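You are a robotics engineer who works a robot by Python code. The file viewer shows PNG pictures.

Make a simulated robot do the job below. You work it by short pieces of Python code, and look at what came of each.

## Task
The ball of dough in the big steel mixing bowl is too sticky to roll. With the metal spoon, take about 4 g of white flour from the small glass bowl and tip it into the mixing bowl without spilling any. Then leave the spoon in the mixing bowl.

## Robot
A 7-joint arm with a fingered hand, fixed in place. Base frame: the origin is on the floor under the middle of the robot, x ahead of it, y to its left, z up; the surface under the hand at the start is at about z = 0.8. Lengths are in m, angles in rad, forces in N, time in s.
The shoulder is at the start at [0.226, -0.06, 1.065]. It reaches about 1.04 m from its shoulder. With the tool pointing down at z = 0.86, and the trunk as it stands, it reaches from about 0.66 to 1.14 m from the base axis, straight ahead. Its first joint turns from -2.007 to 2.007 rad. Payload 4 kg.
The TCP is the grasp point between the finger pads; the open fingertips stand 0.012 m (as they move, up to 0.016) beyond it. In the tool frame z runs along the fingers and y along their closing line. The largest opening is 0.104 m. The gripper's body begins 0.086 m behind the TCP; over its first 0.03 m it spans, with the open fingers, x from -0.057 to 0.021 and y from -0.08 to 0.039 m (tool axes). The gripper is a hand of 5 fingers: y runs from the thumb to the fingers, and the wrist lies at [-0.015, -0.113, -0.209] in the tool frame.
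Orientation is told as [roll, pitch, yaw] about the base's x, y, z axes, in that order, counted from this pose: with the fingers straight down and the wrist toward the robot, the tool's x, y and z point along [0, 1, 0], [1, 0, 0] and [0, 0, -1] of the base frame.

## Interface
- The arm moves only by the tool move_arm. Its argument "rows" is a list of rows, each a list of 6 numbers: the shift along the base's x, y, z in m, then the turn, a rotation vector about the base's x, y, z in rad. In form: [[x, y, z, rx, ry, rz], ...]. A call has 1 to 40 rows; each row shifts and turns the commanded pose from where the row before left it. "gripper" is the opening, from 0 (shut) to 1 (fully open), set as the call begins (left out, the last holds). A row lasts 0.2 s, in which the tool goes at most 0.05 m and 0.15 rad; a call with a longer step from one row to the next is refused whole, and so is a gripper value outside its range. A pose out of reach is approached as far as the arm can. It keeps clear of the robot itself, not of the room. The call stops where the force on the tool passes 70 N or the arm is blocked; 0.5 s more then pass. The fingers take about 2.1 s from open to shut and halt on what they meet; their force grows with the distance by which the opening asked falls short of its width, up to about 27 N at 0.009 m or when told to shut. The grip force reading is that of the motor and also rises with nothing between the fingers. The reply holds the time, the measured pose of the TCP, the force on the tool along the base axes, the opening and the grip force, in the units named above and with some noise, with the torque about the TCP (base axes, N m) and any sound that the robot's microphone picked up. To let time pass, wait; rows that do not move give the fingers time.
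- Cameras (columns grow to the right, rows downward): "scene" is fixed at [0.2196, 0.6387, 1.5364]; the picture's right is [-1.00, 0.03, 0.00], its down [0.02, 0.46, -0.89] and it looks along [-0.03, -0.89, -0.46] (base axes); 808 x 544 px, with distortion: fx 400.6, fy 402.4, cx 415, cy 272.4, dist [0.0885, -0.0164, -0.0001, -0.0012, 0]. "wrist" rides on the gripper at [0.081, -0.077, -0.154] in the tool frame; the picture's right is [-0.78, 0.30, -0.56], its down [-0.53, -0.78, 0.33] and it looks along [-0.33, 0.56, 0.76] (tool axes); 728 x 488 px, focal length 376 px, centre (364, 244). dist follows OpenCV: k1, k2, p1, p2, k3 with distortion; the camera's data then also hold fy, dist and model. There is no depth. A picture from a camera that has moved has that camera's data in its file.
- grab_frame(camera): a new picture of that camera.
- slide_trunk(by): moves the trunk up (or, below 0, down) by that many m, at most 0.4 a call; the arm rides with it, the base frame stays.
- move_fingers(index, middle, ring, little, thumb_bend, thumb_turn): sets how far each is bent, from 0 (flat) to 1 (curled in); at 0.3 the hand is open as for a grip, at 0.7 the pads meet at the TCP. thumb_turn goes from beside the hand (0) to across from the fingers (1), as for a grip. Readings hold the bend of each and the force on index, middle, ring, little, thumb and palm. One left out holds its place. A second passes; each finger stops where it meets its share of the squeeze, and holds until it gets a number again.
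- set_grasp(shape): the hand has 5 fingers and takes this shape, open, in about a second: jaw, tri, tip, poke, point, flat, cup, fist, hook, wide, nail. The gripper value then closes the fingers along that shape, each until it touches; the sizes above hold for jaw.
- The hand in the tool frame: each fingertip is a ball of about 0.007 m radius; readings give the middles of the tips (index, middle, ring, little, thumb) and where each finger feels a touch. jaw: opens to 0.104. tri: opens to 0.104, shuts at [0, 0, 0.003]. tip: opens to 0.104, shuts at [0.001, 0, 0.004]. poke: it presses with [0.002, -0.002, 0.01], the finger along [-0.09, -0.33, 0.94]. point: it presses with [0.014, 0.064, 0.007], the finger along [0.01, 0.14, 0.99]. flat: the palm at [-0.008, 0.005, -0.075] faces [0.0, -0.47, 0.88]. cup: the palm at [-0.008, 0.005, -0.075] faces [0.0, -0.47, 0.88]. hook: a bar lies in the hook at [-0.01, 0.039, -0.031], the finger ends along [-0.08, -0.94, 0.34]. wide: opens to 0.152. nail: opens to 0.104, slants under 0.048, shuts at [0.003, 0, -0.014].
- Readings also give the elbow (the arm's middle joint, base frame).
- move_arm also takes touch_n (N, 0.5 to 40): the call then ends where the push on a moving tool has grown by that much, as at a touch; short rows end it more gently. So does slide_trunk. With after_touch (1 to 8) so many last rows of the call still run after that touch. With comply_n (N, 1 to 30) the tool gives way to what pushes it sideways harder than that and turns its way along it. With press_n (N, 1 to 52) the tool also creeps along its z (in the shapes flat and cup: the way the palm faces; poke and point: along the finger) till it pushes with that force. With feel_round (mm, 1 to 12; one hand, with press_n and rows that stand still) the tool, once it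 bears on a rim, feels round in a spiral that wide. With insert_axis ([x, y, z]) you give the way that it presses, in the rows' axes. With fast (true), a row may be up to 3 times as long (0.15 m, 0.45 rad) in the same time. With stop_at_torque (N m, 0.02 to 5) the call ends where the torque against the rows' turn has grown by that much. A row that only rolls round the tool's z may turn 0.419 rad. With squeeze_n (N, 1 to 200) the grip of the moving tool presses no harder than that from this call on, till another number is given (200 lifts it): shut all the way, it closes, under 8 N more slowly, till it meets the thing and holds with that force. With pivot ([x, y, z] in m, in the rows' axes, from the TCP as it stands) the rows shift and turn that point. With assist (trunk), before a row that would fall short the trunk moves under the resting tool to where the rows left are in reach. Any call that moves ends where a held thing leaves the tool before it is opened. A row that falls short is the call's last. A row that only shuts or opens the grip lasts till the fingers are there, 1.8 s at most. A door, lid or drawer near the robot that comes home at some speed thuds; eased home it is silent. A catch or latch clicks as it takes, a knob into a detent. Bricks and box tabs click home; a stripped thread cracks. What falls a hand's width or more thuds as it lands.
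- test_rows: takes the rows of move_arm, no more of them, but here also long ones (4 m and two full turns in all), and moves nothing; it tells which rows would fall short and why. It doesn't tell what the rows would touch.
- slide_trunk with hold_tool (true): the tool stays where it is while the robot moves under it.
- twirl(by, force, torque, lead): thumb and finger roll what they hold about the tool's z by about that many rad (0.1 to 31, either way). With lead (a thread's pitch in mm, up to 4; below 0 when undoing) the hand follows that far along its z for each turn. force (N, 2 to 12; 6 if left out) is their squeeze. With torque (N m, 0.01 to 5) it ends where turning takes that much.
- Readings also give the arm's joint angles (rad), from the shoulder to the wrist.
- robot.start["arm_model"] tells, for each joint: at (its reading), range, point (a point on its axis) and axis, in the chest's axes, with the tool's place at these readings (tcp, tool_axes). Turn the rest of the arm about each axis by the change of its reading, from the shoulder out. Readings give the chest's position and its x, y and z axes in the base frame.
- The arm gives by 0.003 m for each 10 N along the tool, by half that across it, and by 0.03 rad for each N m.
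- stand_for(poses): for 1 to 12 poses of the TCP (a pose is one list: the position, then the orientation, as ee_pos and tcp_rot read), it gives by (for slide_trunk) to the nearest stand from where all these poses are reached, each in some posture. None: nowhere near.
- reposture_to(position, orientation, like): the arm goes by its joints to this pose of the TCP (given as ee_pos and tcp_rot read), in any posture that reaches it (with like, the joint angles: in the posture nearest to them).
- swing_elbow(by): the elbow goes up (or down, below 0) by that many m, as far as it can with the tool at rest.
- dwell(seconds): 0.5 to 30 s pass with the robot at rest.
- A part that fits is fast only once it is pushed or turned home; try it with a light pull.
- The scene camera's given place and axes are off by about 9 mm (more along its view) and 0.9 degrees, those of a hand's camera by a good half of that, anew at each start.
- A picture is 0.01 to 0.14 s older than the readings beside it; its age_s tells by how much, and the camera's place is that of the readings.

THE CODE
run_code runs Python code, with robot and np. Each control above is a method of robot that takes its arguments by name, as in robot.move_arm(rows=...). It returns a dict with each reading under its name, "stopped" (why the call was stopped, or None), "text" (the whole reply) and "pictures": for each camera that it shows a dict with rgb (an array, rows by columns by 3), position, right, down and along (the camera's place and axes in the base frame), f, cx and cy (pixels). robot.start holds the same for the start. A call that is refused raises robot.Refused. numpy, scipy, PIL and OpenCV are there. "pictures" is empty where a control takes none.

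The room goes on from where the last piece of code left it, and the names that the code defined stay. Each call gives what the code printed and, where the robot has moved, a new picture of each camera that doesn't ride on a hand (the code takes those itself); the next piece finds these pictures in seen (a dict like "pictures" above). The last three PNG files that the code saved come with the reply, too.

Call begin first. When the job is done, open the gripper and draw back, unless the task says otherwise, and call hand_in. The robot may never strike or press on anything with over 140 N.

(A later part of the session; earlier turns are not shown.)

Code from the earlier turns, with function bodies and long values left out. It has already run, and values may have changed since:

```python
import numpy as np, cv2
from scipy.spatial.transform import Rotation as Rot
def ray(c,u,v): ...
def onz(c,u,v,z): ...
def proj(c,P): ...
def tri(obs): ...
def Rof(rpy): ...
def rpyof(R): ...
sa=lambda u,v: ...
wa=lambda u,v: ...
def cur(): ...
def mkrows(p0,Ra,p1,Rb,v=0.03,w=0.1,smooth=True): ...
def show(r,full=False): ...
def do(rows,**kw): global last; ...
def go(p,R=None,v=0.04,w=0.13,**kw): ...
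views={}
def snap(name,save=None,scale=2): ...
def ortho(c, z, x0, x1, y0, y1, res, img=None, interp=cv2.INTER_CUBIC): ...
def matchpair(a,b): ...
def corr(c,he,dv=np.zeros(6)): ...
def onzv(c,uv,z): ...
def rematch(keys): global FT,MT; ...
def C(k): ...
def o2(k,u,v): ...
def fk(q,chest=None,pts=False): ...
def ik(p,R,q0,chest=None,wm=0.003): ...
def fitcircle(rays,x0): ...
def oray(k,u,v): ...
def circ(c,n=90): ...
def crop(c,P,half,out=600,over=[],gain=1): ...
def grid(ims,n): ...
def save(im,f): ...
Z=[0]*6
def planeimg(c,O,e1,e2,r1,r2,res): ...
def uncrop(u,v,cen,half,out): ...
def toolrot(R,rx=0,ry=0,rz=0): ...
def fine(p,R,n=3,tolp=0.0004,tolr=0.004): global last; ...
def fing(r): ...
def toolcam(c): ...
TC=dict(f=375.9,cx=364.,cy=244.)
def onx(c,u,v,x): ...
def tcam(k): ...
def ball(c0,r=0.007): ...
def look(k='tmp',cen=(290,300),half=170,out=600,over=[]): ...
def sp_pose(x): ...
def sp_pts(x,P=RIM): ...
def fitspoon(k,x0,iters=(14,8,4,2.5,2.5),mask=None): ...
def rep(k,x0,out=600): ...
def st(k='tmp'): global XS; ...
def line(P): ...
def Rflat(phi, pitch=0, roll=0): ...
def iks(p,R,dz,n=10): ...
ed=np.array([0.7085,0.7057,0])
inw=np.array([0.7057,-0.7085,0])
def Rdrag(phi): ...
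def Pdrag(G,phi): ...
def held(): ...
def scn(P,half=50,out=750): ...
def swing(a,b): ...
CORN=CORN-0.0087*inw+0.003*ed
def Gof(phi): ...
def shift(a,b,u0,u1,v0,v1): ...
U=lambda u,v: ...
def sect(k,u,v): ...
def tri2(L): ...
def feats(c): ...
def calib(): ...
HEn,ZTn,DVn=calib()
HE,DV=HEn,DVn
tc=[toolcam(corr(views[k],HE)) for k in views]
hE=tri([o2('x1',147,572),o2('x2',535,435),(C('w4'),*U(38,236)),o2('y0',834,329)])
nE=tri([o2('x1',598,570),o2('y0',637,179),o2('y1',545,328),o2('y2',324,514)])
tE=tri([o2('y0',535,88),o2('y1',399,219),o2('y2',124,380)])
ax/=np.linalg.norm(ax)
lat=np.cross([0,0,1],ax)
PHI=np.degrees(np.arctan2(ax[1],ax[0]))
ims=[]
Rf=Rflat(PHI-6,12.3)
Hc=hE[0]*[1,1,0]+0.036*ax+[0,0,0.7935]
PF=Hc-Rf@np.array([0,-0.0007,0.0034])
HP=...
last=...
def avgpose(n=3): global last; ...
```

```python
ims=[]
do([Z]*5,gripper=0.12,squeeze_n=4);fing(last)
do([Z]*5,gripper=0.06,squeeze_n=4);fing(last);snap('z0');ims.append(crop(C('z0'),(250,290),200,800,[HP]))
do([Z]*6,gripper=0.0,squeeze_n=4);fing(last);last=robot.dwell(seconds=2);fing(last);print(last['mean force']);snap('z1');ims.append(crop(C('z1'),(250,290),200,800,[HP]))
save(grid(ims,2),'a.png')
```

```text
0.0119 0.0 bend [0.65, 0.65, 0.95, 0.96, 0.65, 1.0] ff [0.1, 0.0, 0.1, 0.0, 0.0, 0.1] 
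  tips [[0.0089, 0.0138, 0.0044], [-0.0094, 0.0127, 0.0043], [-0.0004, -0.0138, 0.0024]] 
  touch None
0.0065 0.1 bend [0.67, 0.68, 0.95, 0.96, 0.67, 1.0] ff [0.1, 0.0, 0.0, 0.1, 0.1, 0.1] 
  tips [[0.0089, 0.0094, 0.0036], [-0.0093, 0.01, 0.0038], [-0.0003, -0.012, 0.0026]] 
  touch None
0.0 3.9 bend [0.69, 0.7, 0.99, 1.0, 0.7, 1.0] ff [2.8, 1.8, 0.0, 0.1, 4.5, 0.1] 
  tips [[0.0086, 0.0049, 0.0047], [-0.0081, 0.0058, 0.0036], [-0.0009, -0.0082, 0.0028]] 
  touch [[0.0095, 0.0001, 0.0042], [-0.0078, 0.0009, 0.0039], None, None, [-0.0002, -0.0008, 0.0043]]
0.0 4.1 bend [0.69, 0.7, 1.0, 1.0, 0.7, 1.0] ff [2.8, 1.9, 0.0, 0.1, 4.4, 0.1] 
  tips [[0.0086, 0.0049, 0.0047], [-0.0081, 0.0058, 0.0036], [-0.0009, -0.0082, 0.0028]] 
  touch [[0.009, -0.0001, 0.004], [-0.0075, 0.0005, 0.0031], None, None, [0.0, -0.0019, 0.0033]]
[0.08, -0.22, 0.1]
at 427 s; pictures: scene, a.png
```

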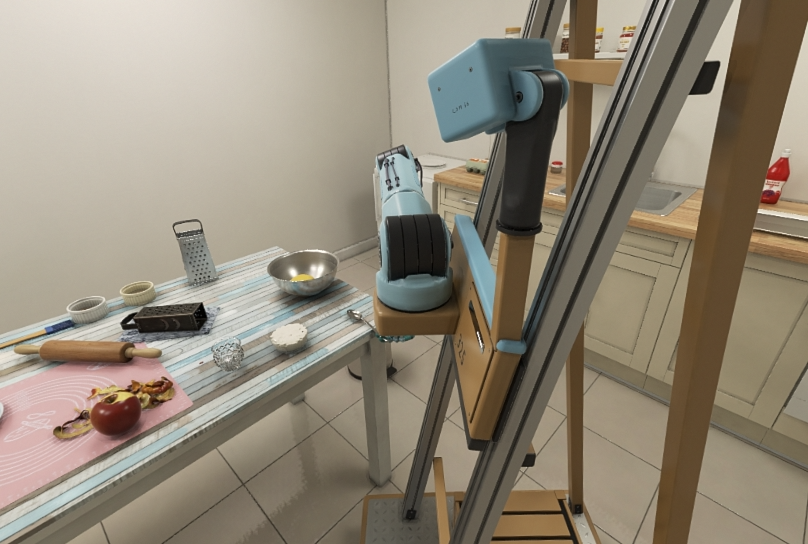

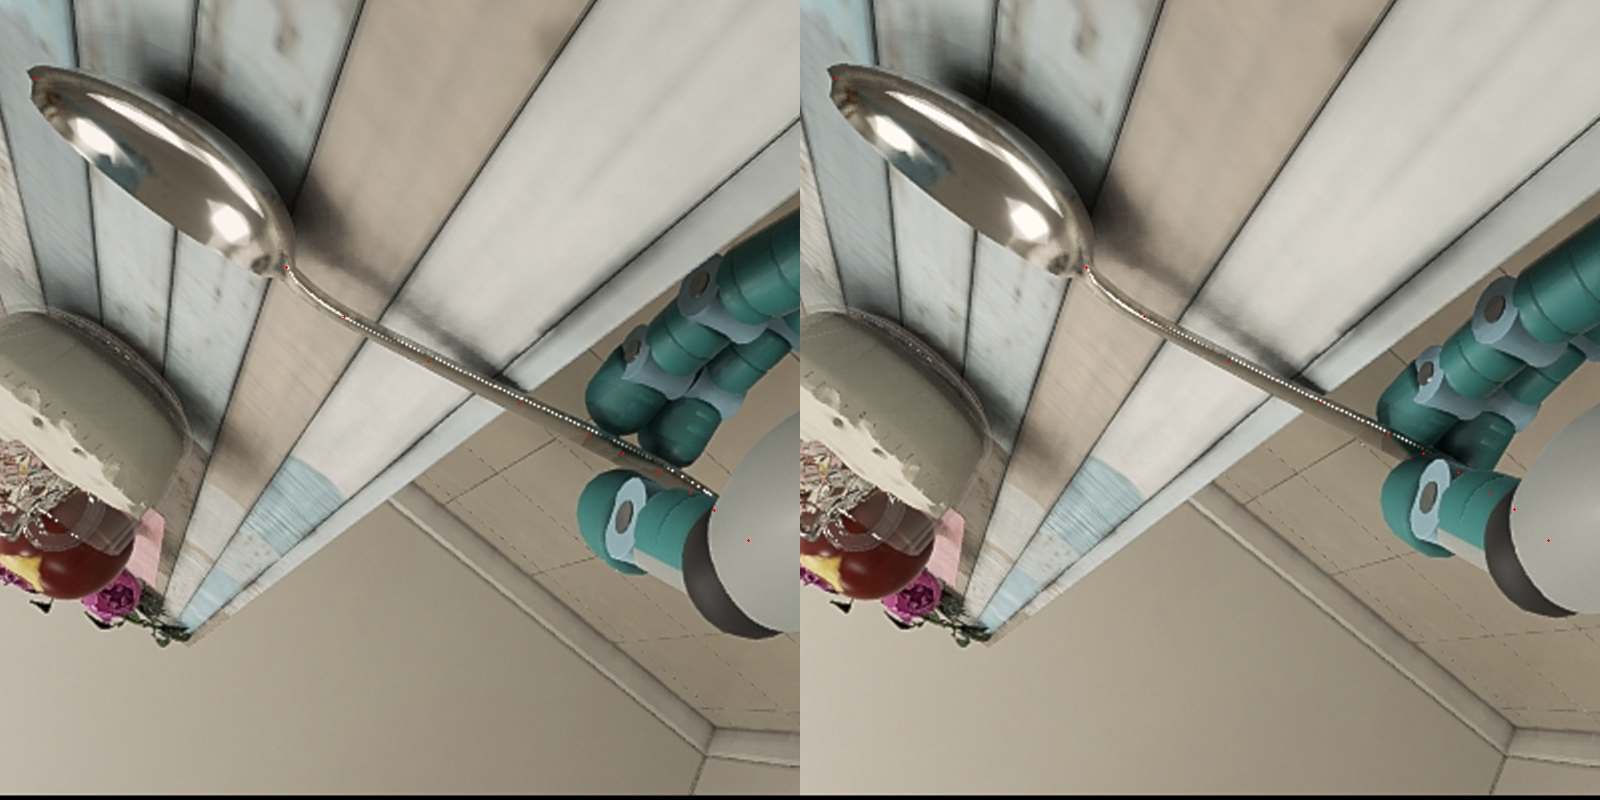

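```python
ims=[]
def lk(k='tmp'):
    snap(k);ims.append(crop(tcam(k),(230,265),185,800,[HPt]))
p,R=cur();HPt=(HP-p)@R
for sq in (9,14):
    do([Z]*6,squeeze_n=sq);last=robot.dwell(seconds=1);fing(last);print(last['mean force'])
lk('z2')
do([[0,0,0.0015,0,0,0]]*5+[Z]*2);fing(last);show(last);lk('z3')
for t in (3,12):
    last=robot.dwell(seconds=t);fing(last);print(last['mean force']);lk('z4')
save(grid(ims,2),'a.png')
```

```text
0.0 9.6 bend [0.69, 0.7, 1.0, 1.0, 0.7, 1.0] ff [5.4, 4.1, 0.1, 0.0, 9.5, 0.0] 
  tips [[0.0093, 0.0051, 0.0052], [-0.0099, 0.006, 0.0035], [0.0002, -0.0066, 0.0029]] 
  touch [[0.0092, 0.0, 0.0034], [-0.0095, 0.0005, 0.0041], None, None, [0.0003, -0.0026, 0.0027]]
[-0.02, 0.1, 0.02]
0.0 13.7 bend [0.7, 0.7, 1.0, 1.0, 0.7, 1.0] ff [7.5, 6.8, 0.1, 0.0, 14.2, 0.0] 
  tips [[0.0079, 0.0051, 0.0042], [-0.0101, 0.0054, 0.0039], [0.0002, -0.0066, 0.0029]] 
  touch [[0.0078, 0.0012, 0.0049], [-0.0106, 0.0019, 0.0034], None, None, [0.0003, -0.0023, 0.0037]]
[0.3, 0.14, -0.03]
0.0 14.3 bend [0.69, 0.71, 1.0, 1.0, 0.7, 1.0] ff [8.9, 5.6, 0.1, 0.0, 14.0, 0.0] 
  tips [[0.0078, 0.0059, 0.005], [-0.0101, 0.0054, 0.0039], [0.0002, -0.0066, 0.0029]] 
  touch [[0.0082, 0.0007, 0.0044], [-0.0094, -0.0001, 0.0027], None, None, [0.0002, -0.0023, 0.0036]]
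t 433.7 pos [0.2942, -0.3548, 0.8003] rot [1.577, 1.351, -0.858] F [0.4, 0.1, 0.3] T [0.02, 0.04, -0.01] w 0.0 g 14.3 stop None
0.0 14.3 bend [0.7, 0.71, 1.0, 1.0, 0.7, 1.0] ff [8.7, 5.7, 0.1, 0.0, 13.9, 0.0] 
  tips [[0.0078, 0.0059, 0.005], [-0.0092, 0.0049, 0.003], [-0.0017, -0.0062, 0.0031]] 
  touch [[0.0079, 0.0016, 0.0044], [-0.0094, -0.0003, 0.0032], None, None, [-0.0007, -0.0019, 0.0032]]
[0.02, -0.08, -0.66]
0.0 14.1 bend [0.7, 0.7, 1.0, 1.0, 0.7, 1.0] ff [8.5, 5.2, 0.0, 0.1, 13.3, 0.0] 
  tips [[0.0083, 0.006, 0.0047], [-0.0097, 0.0054, 0.0038], [-0.0017, -0.0062, 0.0031]] 
  touch [[0.0075, 0.0019, 0.0039], [-0.0107, -0.0004, 0.0032], None, None, [-0.0006, -0.0025, 0.0047]]
[0.01, 0.07, -0.46]
at 449 s; pictures: scene, a.png
```

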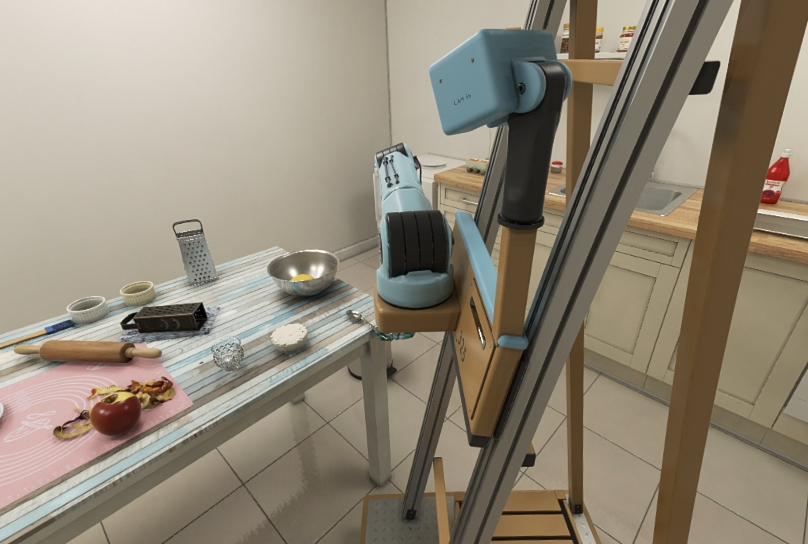

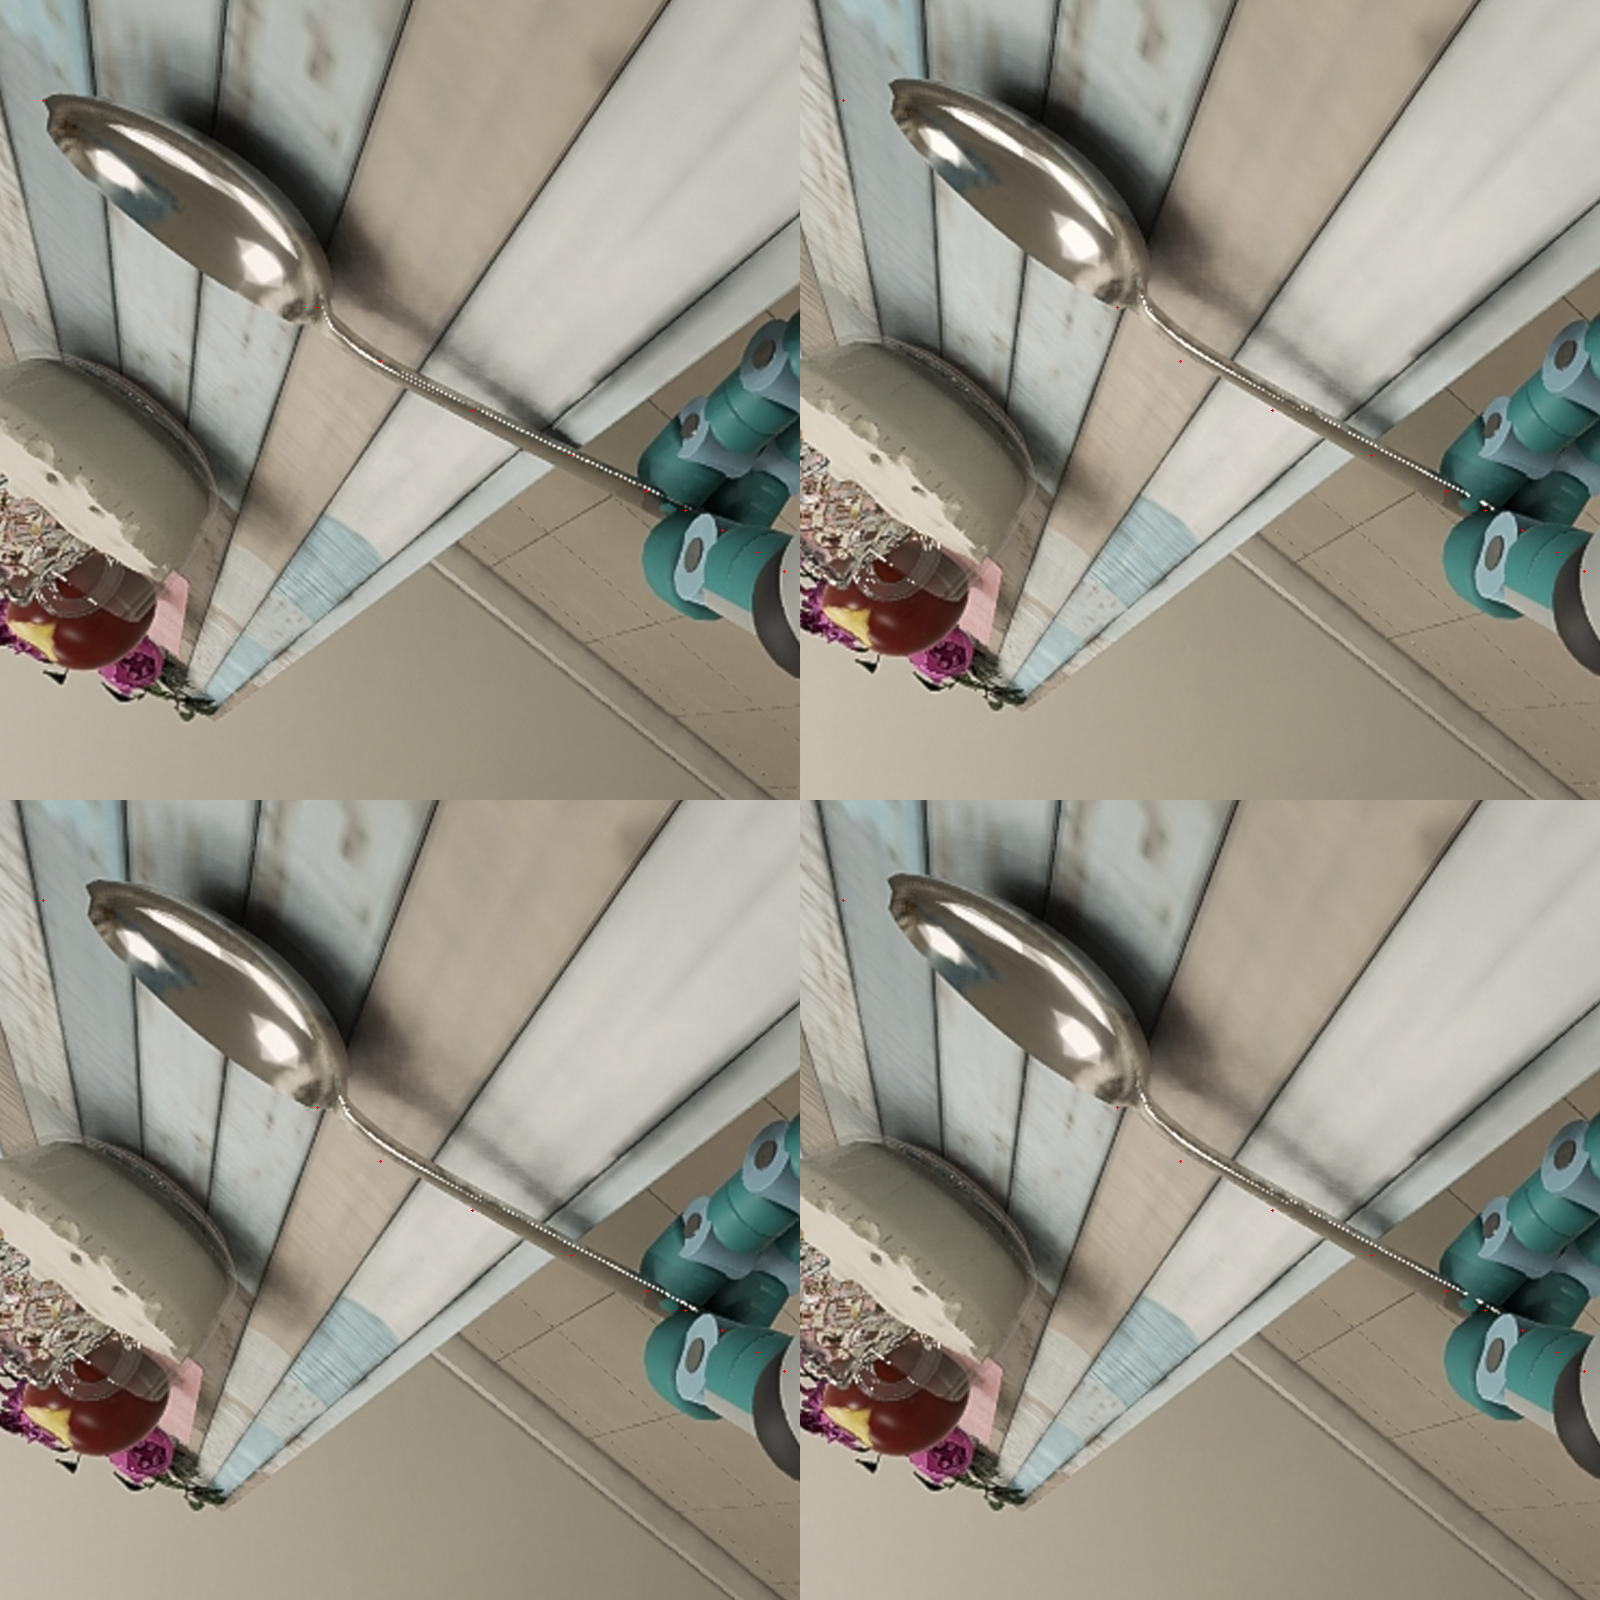

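```python
ims=[];lk('z4')
do([[0,0,0.002,0,0,0]]*5+[Z]*2);fing(last);show(last);lk('z5')
for t in (5,20):
    last=robot.dwell(seconds=t);fing(last);print(last['mean force']);lk('z6')
save(grid(ims,2),'a.png')
```

```text
0.0 14.3 bend [0.7, 0.7, 1.0, 1.0, 0.7, 1.0] ff [8.5, 5.2, 0.1, 0.0, 13.3, 0.1] 
  tips [[0.0083, 0.006, 0.0047], [-0.0097, 0.0054, 0.0038], [-0.0017, -0.0062, 0.0031]] 
  touch [[0.0084, 0.0011, 0.0045], [-0.0098, -0.0001, 0.0042], None, None, [-0.0014, -0.0025, 0.0046]]
t 450.2 pos [0.2945, -0.3551, 0.8096] rot [1.574, 1.353, -0.859] F [-0.2, 0.4, -0.7] T [-0.01, 0.05, 0.0] w 0.0 g 14.3 stop None
0.0 13.9 bend [0.7, 0.7, 1.0, 1.0, 0.7, 1.0] ff [9.0, 5.9, 0.0, 0.0, 14.3, 0.0] 
  tips [[0.0089, 0.0043, 0.0043], [-0.0097, 0.0054, 0.0038], [-0.0017, -0.0062, 0.0031]] 
  touch [[0.009, 0.0003, 0.0036], [-0.0098, 0.0005, 0.0037], None, None, [-0.001, -0.0021, 0.0041]]
[0.01, 0.24, -0.56]
0.0 13.9 bend [0.7, 0.71, 1.0, 1.0, 0.7, 1.0] ff [9.0, 4.7, 0.0, 0.1, 13.4, 0.1] 
  tips [[0.0082, 0.005, 0.0041], [-0.0097, 0.0054, 0.0038], [-0.0017, -0.0062, 0.0031]] 
  touch [[0.0081, 0.0014, 0.005], [-0.0095, 0.0005, 0.0035], None, None, [-0.0015, -0.0015, 0.0045]]
[-0.05, -0.01, -0.45]
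at 475 s; pictures: scene, a.png
```

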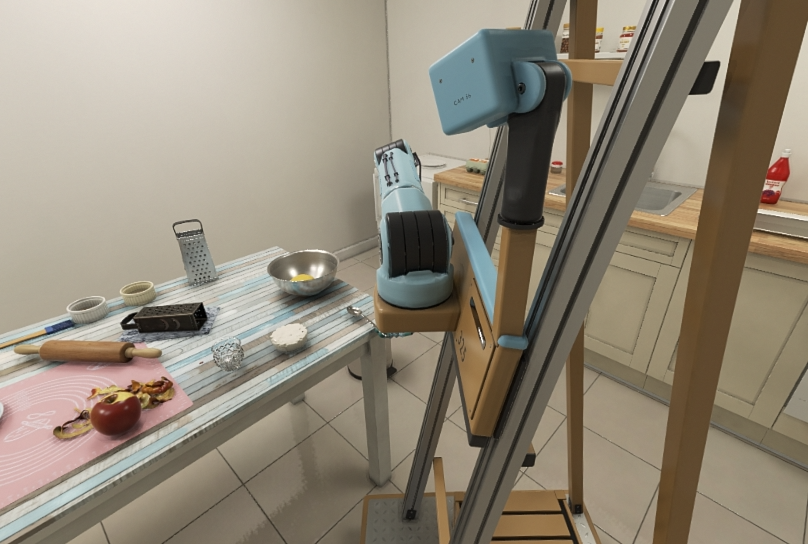

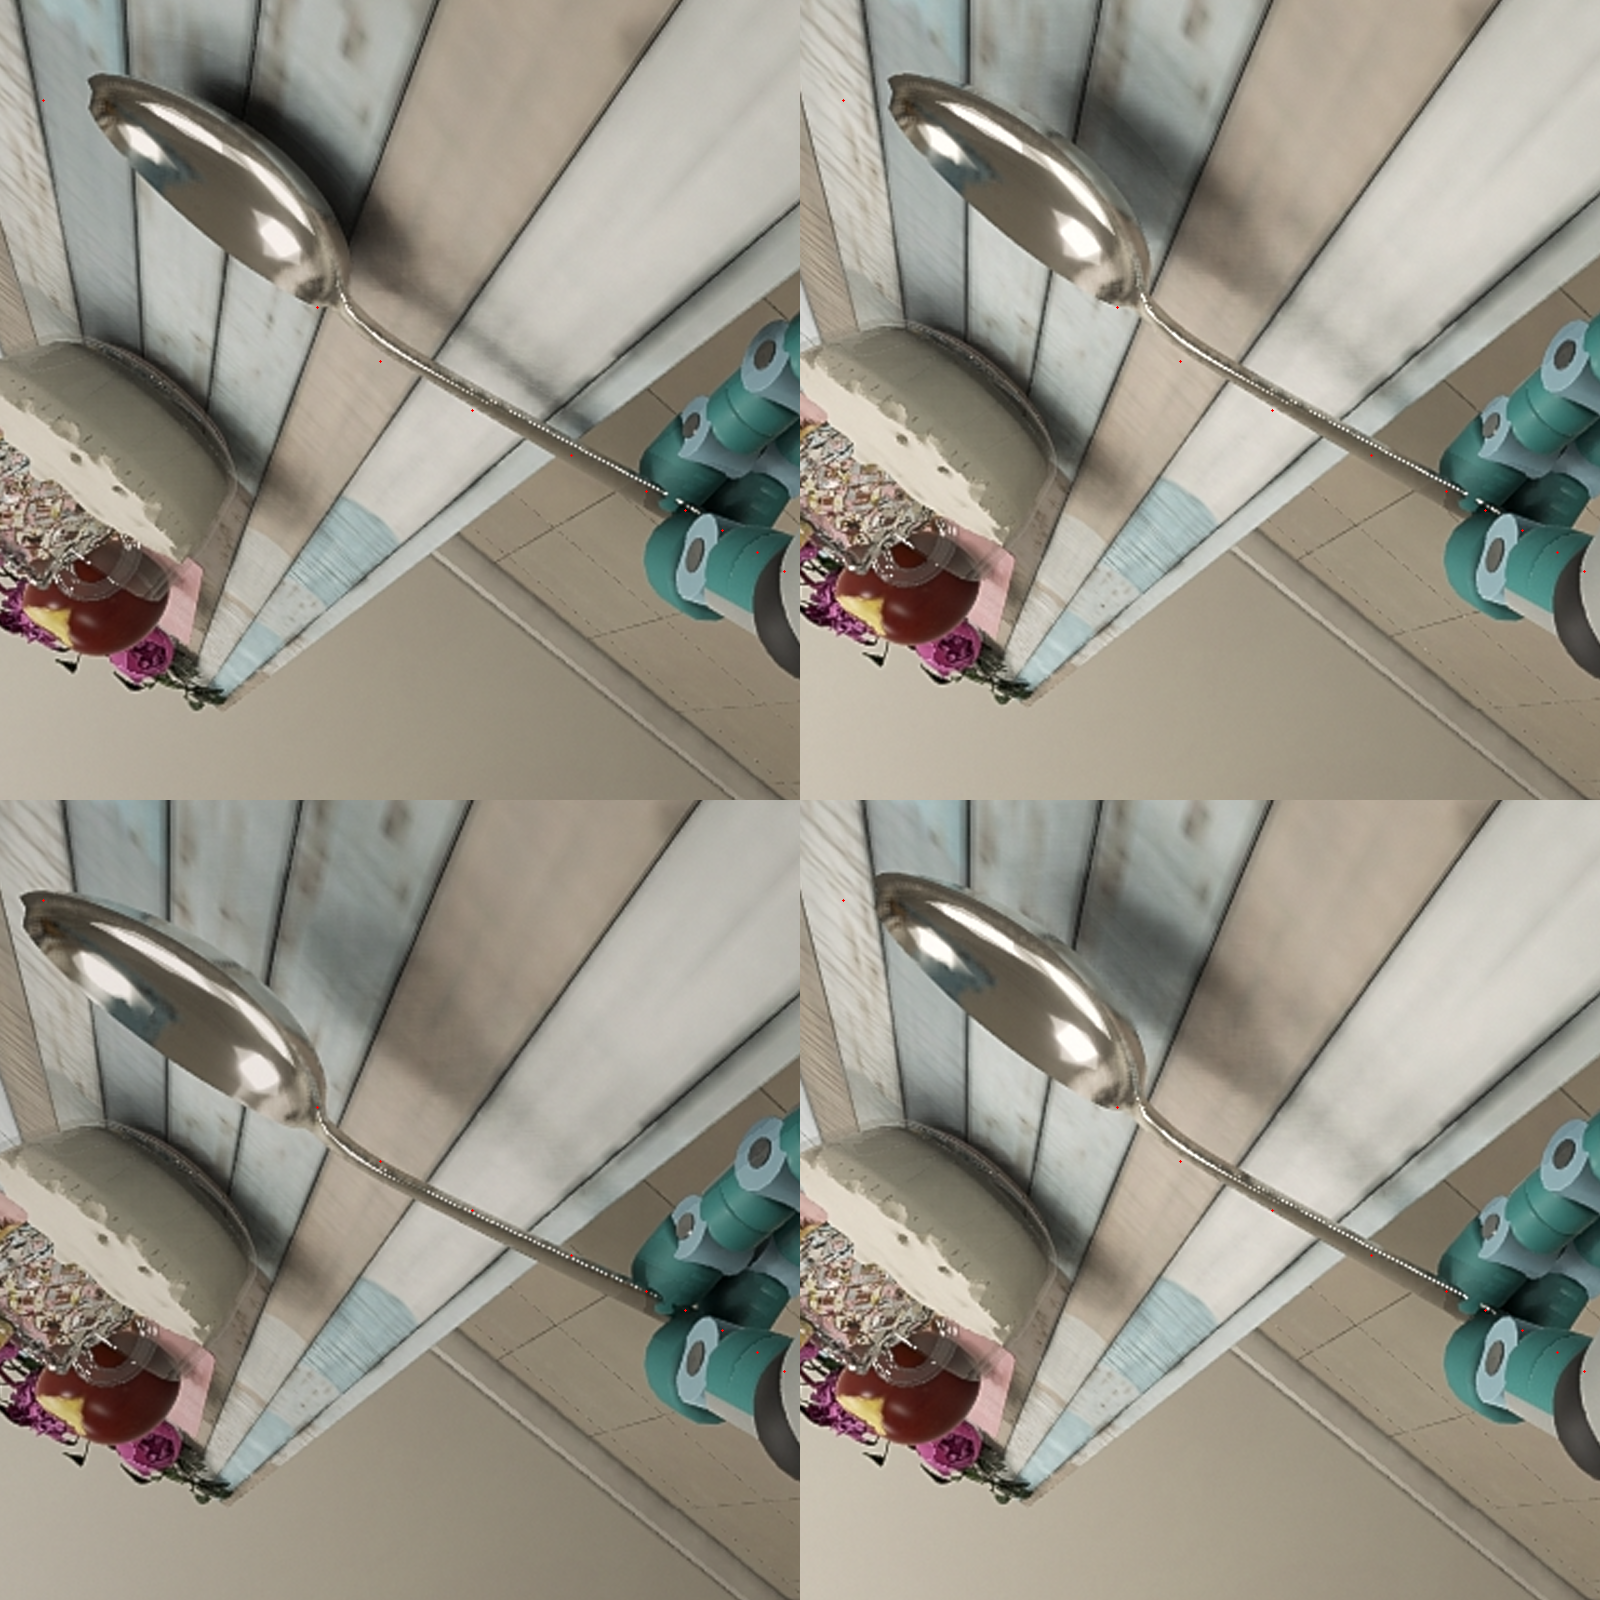

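```python
def gray(k): return cv2.cvtColor(views[k]['rgb'],cv2.COLOR_RGB2GRAY).astype(np.float32)
views['ref']=views['z6'];TM=gray('ref')[128:205,110:195]
mk=np.zeros_like(TM,np.uint8);cv2.ellipse(mk,(40,37),(46,13),42,0,360,255,-1)
def track(k='tmp'):
    g=gray(k);r=cv2.matchTemplate(g[88:245,70:235],TM,cv2.TM_CCOEFF_NORMED,mask=mk);r[~np.isfinite(r)]=0
    _,mx,_,(i,j)=cv2.minMaxLoc(r)
    if 0<i<r.shape[1]-1 and 0<j<r.shape[0]-1:
        di=0.5*(r[j,i-1]-r[j,i+1])/(r[j,i-1]-2*mx+r[j,i+1]);dj=0.5*(r[j-1,i]-r[j+1,i])/(r[j-1,i]-2*mx+r[j+1,i])
    else: di=dj=0
    return round(i-40+di,1),round(j-40+dj,1),round(mx,2)
def watch(n,dt=0.5):
    global last
    for i in range(n):
        last=robot.dwell(seconds=dt);snap('tmp');print(last['time'],*track(),last['finger forces'],last['grasp_force'])
watch(24)
```

```text
475.7 0.4 -2.2 0.99 [9.0, 4.8, 0.0, 0.0, 13.4, 0.0] 13.8
476.2 0.4 -2.2 0.99 [9.0, 4.7, 0.0, 0.0, 13.3, 0.0] 14.3
476.7 0.4 -2.3 0.99 [9.0, 4.7, 0.0, 0.0, 13.3, 0.1] 14.2
477.2 0.4 -2.3 0.99 [8.9, 4.8, 0.1, 0.0, 13.2, 0.0] 14.4
477.8 0.4 -2.3 0.99 [9.0, 4.7, 0.1, 0.1, 13.3, 0.0] 14.0
478.3 0.4 -2.3 0.99 [9.0, 4.8, 0.0, 0.0, 13.3, 0.0] 14.0
478.8 0.4 -2.3 0.99 [9.0, 4.7, 0.0, 0.0, 13.4, 0.0] 14.3
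479.3 0.4 -2.3 0.99 [9.0, 4.7, 0.1, 0.0, 13.2, 0.1] 13.7
479.8 0.4 -2.2 0.99 [9.1, 4.7, 0.0, 0.0, 13.3, 0.0] 14.0
480.3 0.4 -2.3 0.99 [9.1, 4.7, 0.0, 0.1, 13.2, 0.0] 14.4
480.8 0.4 -2.3 0.99 [9.0, 4.7, 0.0, 0.1, 13.2, 0.0] 14.3
481.3 0.4 -2.3 0.99 [9.0, 4.6, 0.1, 0.1, 13.3, 0.1] 14.2
481.8 0.4 -2.3 0.99 [9.0, 4.8, 0.0, 0.0, 13.3, 0.1] 14.2
482.4 0.4 -2.3 0.99 [9.1, 4.6, 0.0, 0.0, 13.3, 0.0] 14.2
482.9 0.4 -2.3 0.99 [9.0, 4.6, 0.1, 0.0, 13.2, 0.1] 13.8
483.4 0.4 -2.3 0.99 [9.1, 4.7, 0.1, 0.0, 13.3, 0.0] 13.8
483.9 0.4 -2.3 0.99 [9.0, 4.6, 0.0, 0.0, 13.2, 0.0] 13.7
484.4 0.4 -2.3 0.99 [9.0, 4.7, 0.1, 0.0, 13.3, 0.0] 13.8
484.9 0.4 -2.2 0.99 [9.1, 4.7, 0.1, 0.0, 13.4, 0.0] 14.3
485.4 0.4 -2.3 0.99 [9.0, 4.8, 0.0, 0.0, 13.3, 0.1] 13.9
485.9 -4.4 13.1 0.96 [8.9, 5.3, 0.0, 0.0, 13.9, 0.0] 13.8
486.4 -4.9 12.9 0.96 [8.9, 5.4, 0.0, 0.1, 13.9, 0.0] 14.0
486.9 -4.9 12.9 0.96 [8.8, 5.3, 0.0, 0.0, 13.8, 0.0] 13.4
487.4 -1.8 8.8 0.97 [9.1, 4.8, 0.0, 0.0, 13.5, 0.0] 14.3
at 487 s; pictures: scene
```

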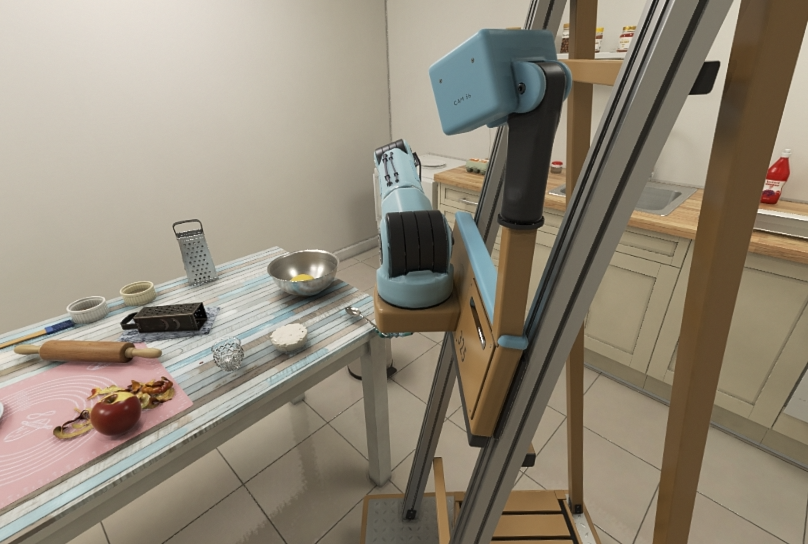

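```python
def watch(n,dt=1.0):
    global last
    prev=None;out=[]
    for i in range(n):
        last=robot.dwell(seconds=dt);snap('tmp');t=track();ff=last['finger forces']
        if prev is None or np.hypot(t[0]-prev[0],t[1]-prev[1])>0.5 or i==n-1: print(last['time'],*t,ff[0],ff[1],ff[4],last['grasp_force'],last['bend'])
        prev=t
        if ff[4]<1: print('lost');break
watch(25)
do([[0,0,-0.002,0,0,0]]*2+[Z]*2)
last=robot.move_fingers(index=0.76,middle=0.76,thumb_bend=0.76);print(last['text'])
watch(30)
ims=[];lk();save(ims[0],'a.png')
```

```text
488.4 -1.8 8.8 0.97 9.1 4.8 13.5 13.4 [0.69, 0.71, 1.0, 1.0, 0.7, 1.0]
489.4 -2.8 5.0 0.99 9.4 4.8 13.8 14.1 [0.7, 0.71, 1.0, 1.0, 0.7, 1.0]
490.4 -1.8 4.8 0.99 9.4 4.8 13.8 14.2 [0.7, 0.71, 1.0, 1.0, 0.7, 1.0]
499.4 -6.9 14.9 0.97 9.8 5.6 14.9 14.1 [0.7, 0.7, 1.0, 1.0, 0.7, 1.0]
500.4 -13.1 24.1 0.94 9.0 4.8 13.5 13.8 [0.7, 0.7, 1.0, 1.0, 0.7, 1.0]
501.4 -13.1 27.0 0.93 9.3 5.3 14.2 14.1 [0.7, 0.7, 1.0, 1.0, 0.7, 1.0]
502.4 -13.3 25.1 0.92 9.9 5.6 15.1 14.2 [0.7, 0.7, 1.0, 1.0, 0.7, 1.0]
503.4 -12.7 21.8 0.94 9.7 5.2 14.6 14.3 [0.7, 0.7, 1.0, 1.0, 0.7, 1.0]
505.4 -12.8 20.9 0.94 9.9 5.2 14.8 14.1 [0.7, 0.7, 1.0, 1.0, 0.7, 1.0]
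508.4 1.0 -9.0 0.98 9.3 4.0 12.8 14.2 [0.68, 0.71, 1.0, 1.0, 0.7, 1.0]
509.4 1.7 -7.8 0.98 9.6 4.6 13.8 14.2 [0.68, 0.71, 1.0, 1.0, 0.7, 1.0]
510.4 -4.2 -0.9 0.99 10.3 4.9 14.8 13.8 [0.7, 0.71, 1.0, 1.0, 0.7, 1.0]
512.5 -4.3 -0.8 0.99 10.3 4.9 14.8 13.5 [0.7, 0.71, 1.0, 1.0, 0.7, 1.0]
time: 514.2
ee_pos: [0.2941, -0.3544, 0.807]
tcp_rot: [1.578, 1.35, -0.855]
contact_force: [-0.7, -0.2, 1.6]
mean force: [-0.12, -0.27, -0.37]
wrist_torque: [0.0, 0.01, 0.01]
grip_width: 0.0041
grasp_force: 2.5
shape: fingers
bend: [0.68, 0.71, 1.0, 1.0, 0.7, 1.0]
finger forces: [0.4, 2.1, 0.0, 0.1, 2.4, 0.0]
fingertips: [[0.0101, 0.0068, 0.0039], [-0.0094, 0.0034, 0.0026], [-0.025, -0.004, -0.065], [-0.0369, -0.0043, -0.0703], [0.0, -0.0093, 0.0031]]
touch: [[0.0116, 0.0009, 0.0053], [-0.0085, -0.0005, 0.0031], -, -, [-0.0001, -0.002, 0.0027]]
joint angles: [1.449, 1.36, -0.347, 1.974, 1.213, 1.182, -0.621]
elbow: [0.2393, -0.4787, 1.272]
trunk travel left (down, up): [-0.754, 0.156]
chest position: [0.1989, -0.0018, 1.2176]
chest axes: [[1.0, 0.0, -0.0004], [0.0, 1.0, 0.0012], [0.0004, -0.0012, 1.0]]
515.2 6.8 -13.9 0.91 0.5 2.1 2.5 2.5 [0.68, 0.71, 1.0, 1.0, 0.7, 1.0]
544.2 6.8 -13.8 0.91 0.5 2.1 2.6 2.4 [0.68, 0.71, 1.0, 1.0, 0.7, 1.0]
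at 544 s; pictures: scene, a.png
```

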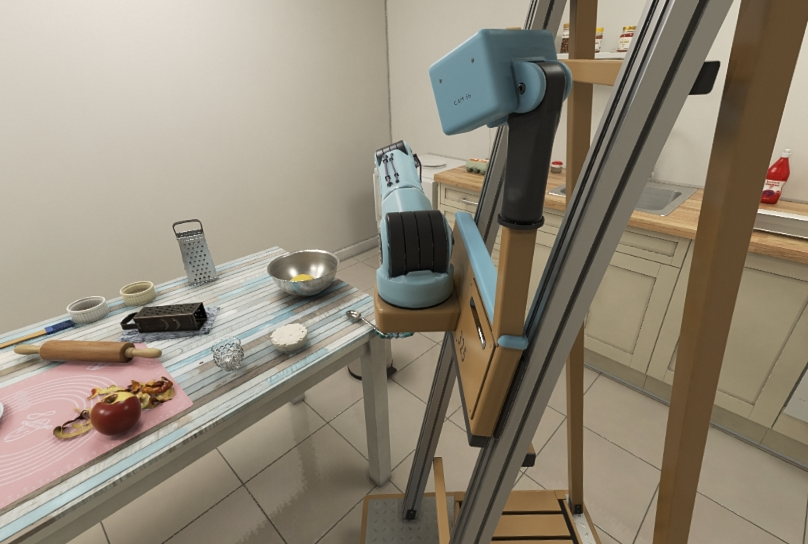

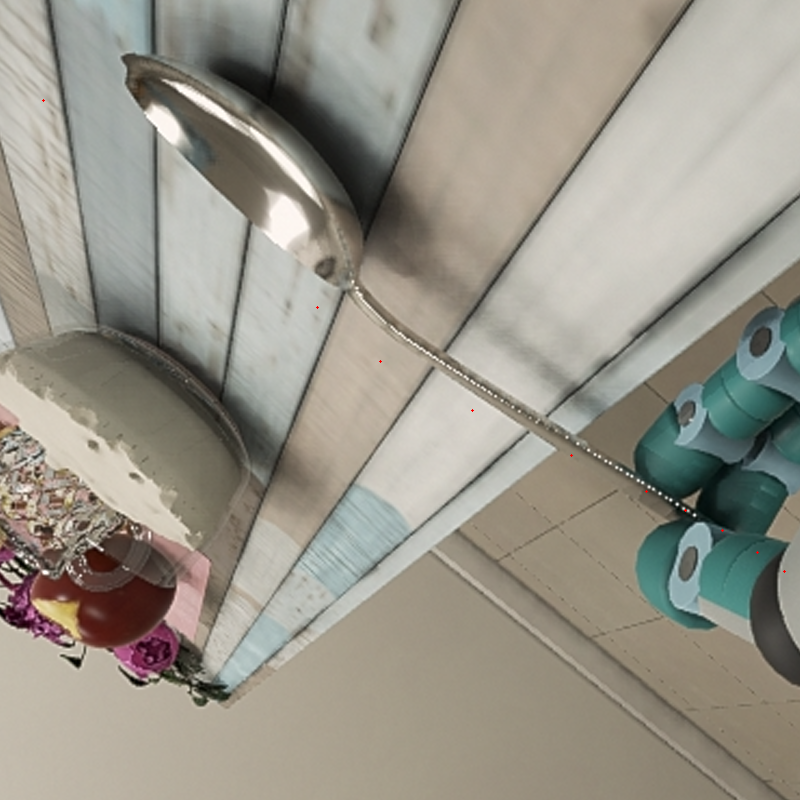

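```python
do([[0,0,-0.002,0,0,0]]*4+[Z]*2);fing(last);show(last)
last=robot.move_fingers(index=0.9,middle=0.9,thumb_bend=0.9);fing(last);snap('tmp');print(track())
last=robot.dwell(seconds=2);fing(last);snap('tmp');print(track())
do([Z]*5,squeeze_n=25);fing(last);snap('tmp');print(track(),last['shape'])
last=robot.dwell(seconds=2);fing(last);snap('tmp');print(track())
ims=[];lk();save(ims[0],'a.png')
```

```text
0.0042 2.2 bend [0.68, 0.71, 1.0, 1.0, 0.7, 1.0] ff [0.0, 2.5, 0.0, 0.1, 2.6, 0.0] 
  tips [[0.0101, 0.0068, 0.0039], [-0.0087, 0.0045, 0.0041], [0.0, -0.0093, 0.0031]] 
  touch [None, [-0.0092, -0.0004, 0.0028], None, None, [0.0001, -0.0028, 0.0031]]
t 545.5 pos [0.2942, -0.3546, 0.7988] rot [1.58, 1.35, -0.856] F [0.1, -0.1, 0.1] T [-0.02, -0.03, 0.02] w 0.0042 g 2.2 stop None
0.0001 12.3 bend [0.7, 0.71, 1.0, 1.0, 0.7, 1.0] ff [4.5, 7.1, 0.1, 0.0, 11.8, 0.0] 
  tips [[0.0075, 0.0058, 0.0045], [-0.0087, 0.0045, 0.0041], [0.0004, -0.0076, 0.0032]] 
  touch [[0.0065, 0.0014, 0.0039], [-0.0089, 0.0019, 0.0032], None, None, [0.0001, -0.0021, 0.0027]]
(np.float32(-0.3), np.float32(-0.8), 0.99)
0.0001 11.4 bend [0.7, 0.71, 1.0, 1.0, 0.7, 1.0] ff [4.8, 7.0, 0.0, 0.0, 11.8, 0.0] 
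  tips [[0.0061, 0.0058, 0.0038], [-0.0087, 0.0045, 0.0041], [0.0004, -0.0076, 0.0032]] 
  touch [[0.0061, 0.0015, 0.0034], [-0.0086, 0.001, 0.0028], None, None, [0.0, -0.0027, 0.0028]]
(np.float32(-0.3), np.float32(-0.8), 0.99)
0.0001 11.8 bend [0.7, 0.71, 1.0, 1.0, 0.7, 1.0] ff [4.7, 7.1, 0.1, 0.1, 11.9, 0.0] 
  tips [[0.0061, 0.0058, 0.0038], [-0.0087, 0.0045, 0.0041], [0.0004, -0.0076, 0.0032]] 
  touch [[0.0054, 0.0012, 0.0036], [-0.0089, 0.0018, 0.0026], None, None, [0.0002, -0.0015, 0.0027]]
(np.float32(-0.3), np.float32(-0.8), 0.99) fingers
0.0001 11.5 bend [0.7, 0.71, 1.0, 1.0, 0.7, 1.0] ff [4.7, 7.0, 0.1, 0.1, 11.9, 0.0] 
  tips [[0.0061, 0.0058, 0.0038], [-0.0087, 0.0045, 0.0041], [0.0004, -0.0076, 0.0032]] 
  touch [[0.0064, 0.0015, 0.0037], [-0.0091, 0.0016, 0.0033], None, None, [0.0008, -0.0019, 0.0028]]
(np.float32(-0.3), np.float32(-0.8), 0.99)
at 552 s; pictures: scene, a.png
```

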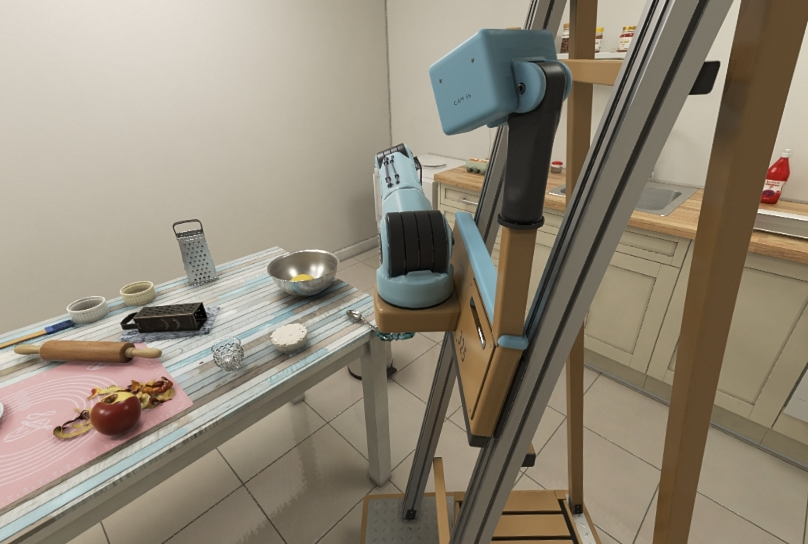

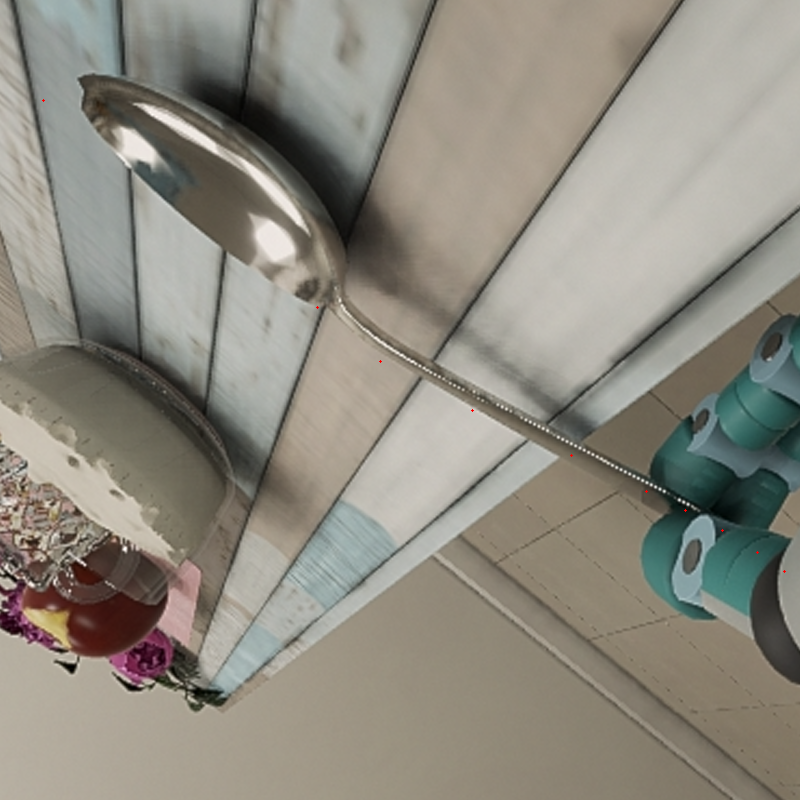

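```python
last=robot.move_fingers(index=0.95,middle=0.95,thumb_bend=0.95);fing(last);snap('tmp');print(track())
last=robot.dwell(seconds=2);fing(last);snap('tmp');print(track())
for i in range(4):
    do([[0,0,0.002,0,0,0]]*2+[Z]*2);snap('tmp');print(last['ee_pos'][2],last['finger forces'],track(),last['stopped'])
fing(last)
watch(30)
ims=[];lk();save(ims[0],'a.png')
```

```text
0.0001 15.5 bend [0.7, 0.71, 1.0, 1.0, 0.69, 1.0] ff [4.8, 11.5, 0.1, 0.0, 15.7, 0.0] 
  tips [[0.0076, 0.0063, 0.0034], [-0.006, 0.0059, 0.0025], [0.0022, -0.0059, 0.0017]] 
  touch [[0.0075, 0.0032, 0.0025], [-0.0062, 0.0024, 0.0023], None, None, [0.0022, -0.0011, 0.002]]
(np.float32(-4.1), np.float32(-2.0), 0.98)
0.0001 15.7 bend [0.7, 0.71, 1.0, 1.0, 0.69, 1.0] ff [4.6, 11.5, 0.1, 0.1, 15.8, 0.0] 
  tips [[0.0076, 0.0063, 0.0034], [-0.006, 0.0059, 0.0025], [0.0022, -0.0059, 0.0017]] 
  touch [[0.0066, 0.0033, 0.0022], [-0.0064, 0.0021, 0.0017], None, None, [0.0016, -0.0007, 0.0013]]
(np.float32(-5.5), np.float32(-2.3), 0.97)
0.802 [5.5, 10.6, 0.1, 0.0, 15.6, 0.0] (np.float32(-1.8), np.float32(-10.2), 0.98) None
0.8071 [5.7, 9.8, 0.0, 0.0, 15.4, 0.0] (np.float32(2.2), np.float32(-18.2), 0.98) None
0.8116 [6.3, 9.2, 0.0, 0.0, 15.2, 0.0] (np.float32(6.4), np.float32(-25.2), 0.94) None
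0.8142 [6.6, 8.7, 0.0, 0.0, 14.8, 0.0] (np.float32(11.0), np.float32(-29.0), 0.88) None
0.0001 15.0 bend [0.7, 0.71, 1.0, 1.0, 0.69, 1.0] ff [6.6, 8.7, 0.0, 0.0, 14.8, 0.0] 
  tips [[0.0072, 0.0082, 0.0044], [-0.0067, 0.0059, 0.0016], [0.0028, -0.0044, 0.0004]] 
  touch [[0.0073, 0.0033, 0.0036], [-0.0064, 0.0004, 0.0008], None, None, [0.0017, -0.0005, 0.0028]]
559.6 10.8 -28.9 0.88 6.4 8.8 14.9 14.7 [0.7, 0.71, 1.0, 1.0, 0.69, 1.0]
562.6 11.7 -29.8 0.86 6.5 8.8 14.8 15.1 [0.7, 0.71, 1.0, 1.0, 0.69, 1.0]
588.6 11.6 -29.7 0.86 6.5 8.7 14.9 14.9 [0.7, 0.71, 1.0, 1.0, 0.69, 1.0]
at 589 s; pictures: scene, a.png
```

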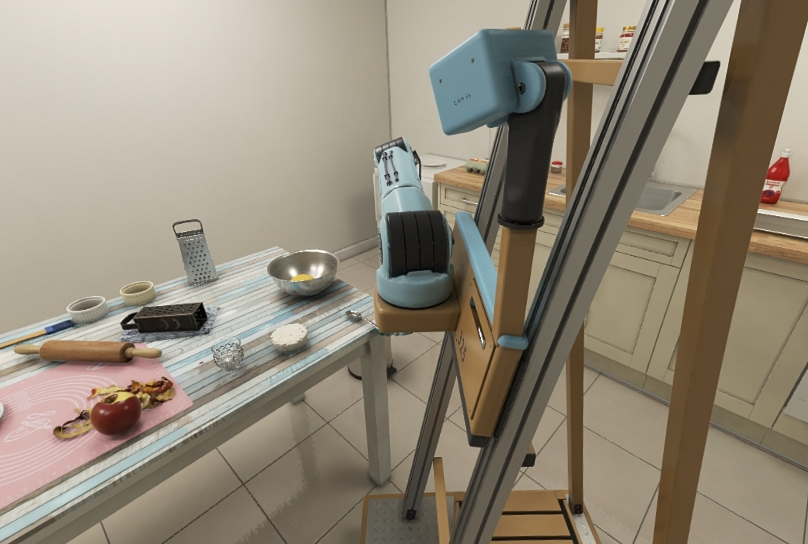

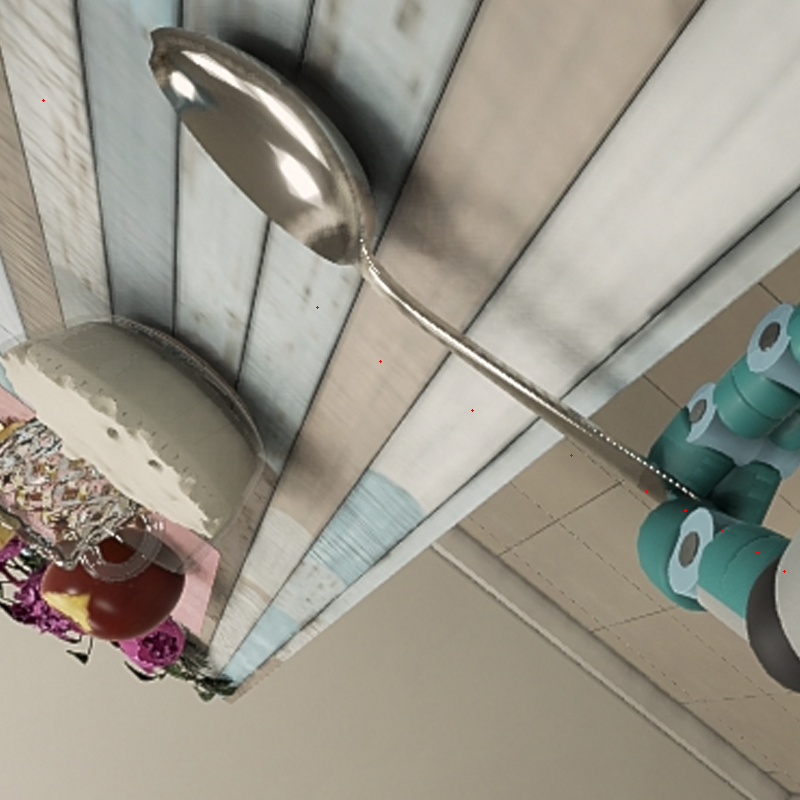

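```python
p,R=cur();n=10
do([[0,0,(0.7932-p[2])/n,0,0,0]]*n+[Z]*2);fing(last);show(last)
ims=[];lk()
do([Z]*5,gripper=0.05,squeeze_n=4);fing(last);print(last['shape']);lk()
do([Z]*5,gripper=0.12);fing(last);print(last['shape'])
snap('z7');ims.append(crop(C('z7'),(230,265),185,800,[HP]))
save(grid(ims,2),'a.png')
```

```text
0.0001 15.5 bend [0.7, 0.71, 1.0, 1.0, 0.69, 1.0] ff [3.7, 11.0, 0.0, 0.0, 16.5, 0.1] 
  tips [[0.0064, 0.0072, 0.0034], [-0.0063, 0.0064, 0.0026], [0.0023, -0.006, 0.0024]] 
  touch [[0.0073, 0.0014, 0.0017], [-0.0058, 0.0021, 0.0014], None, None, [0.002, -0.0012, 0.002]]
t 591.1 pos [0.2938, -0.3551, 0.7944] rot [1.582, 1.357, -0.851] F [-0.8, 0.5, 3.1] T [-0.08, -0.05, -0.05] w 0.0001 g 15.5 stop None
0.0063 0.0 bend [0.7, 0.7, 1.0, 1.0, 0.67, 1.0] ff [0.9, 1.5, 0.1, 0.1, 2.0, 0.0] 
  tips [[0.0076, 0.0081, 0.0042], [-0.0063, 0.0076, 0.0021], [0.0027, -0.0084, 0.0019]] 
  touch [[0.0057, 0.005, 0.0012], [-0.005, 0.0028, 0.0013], None, None, [0.0022, -0.0013, 0.0021]]
tri
0.0124 0.1 bend [0.65, 0.66, 0.96, 0.97, 0.65, 1.0] ff [0.0, 0.0, 0.0, 0.0, 0.1, 0.1] 
  tips [[0.0075, 0.0126, 0.004], [-0.0087, 0.0134, 0.0045], [0.0012, -0.0136, 0.0033]] 
  touch None
tri
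at 594 s; pictures: scene, a.png
```

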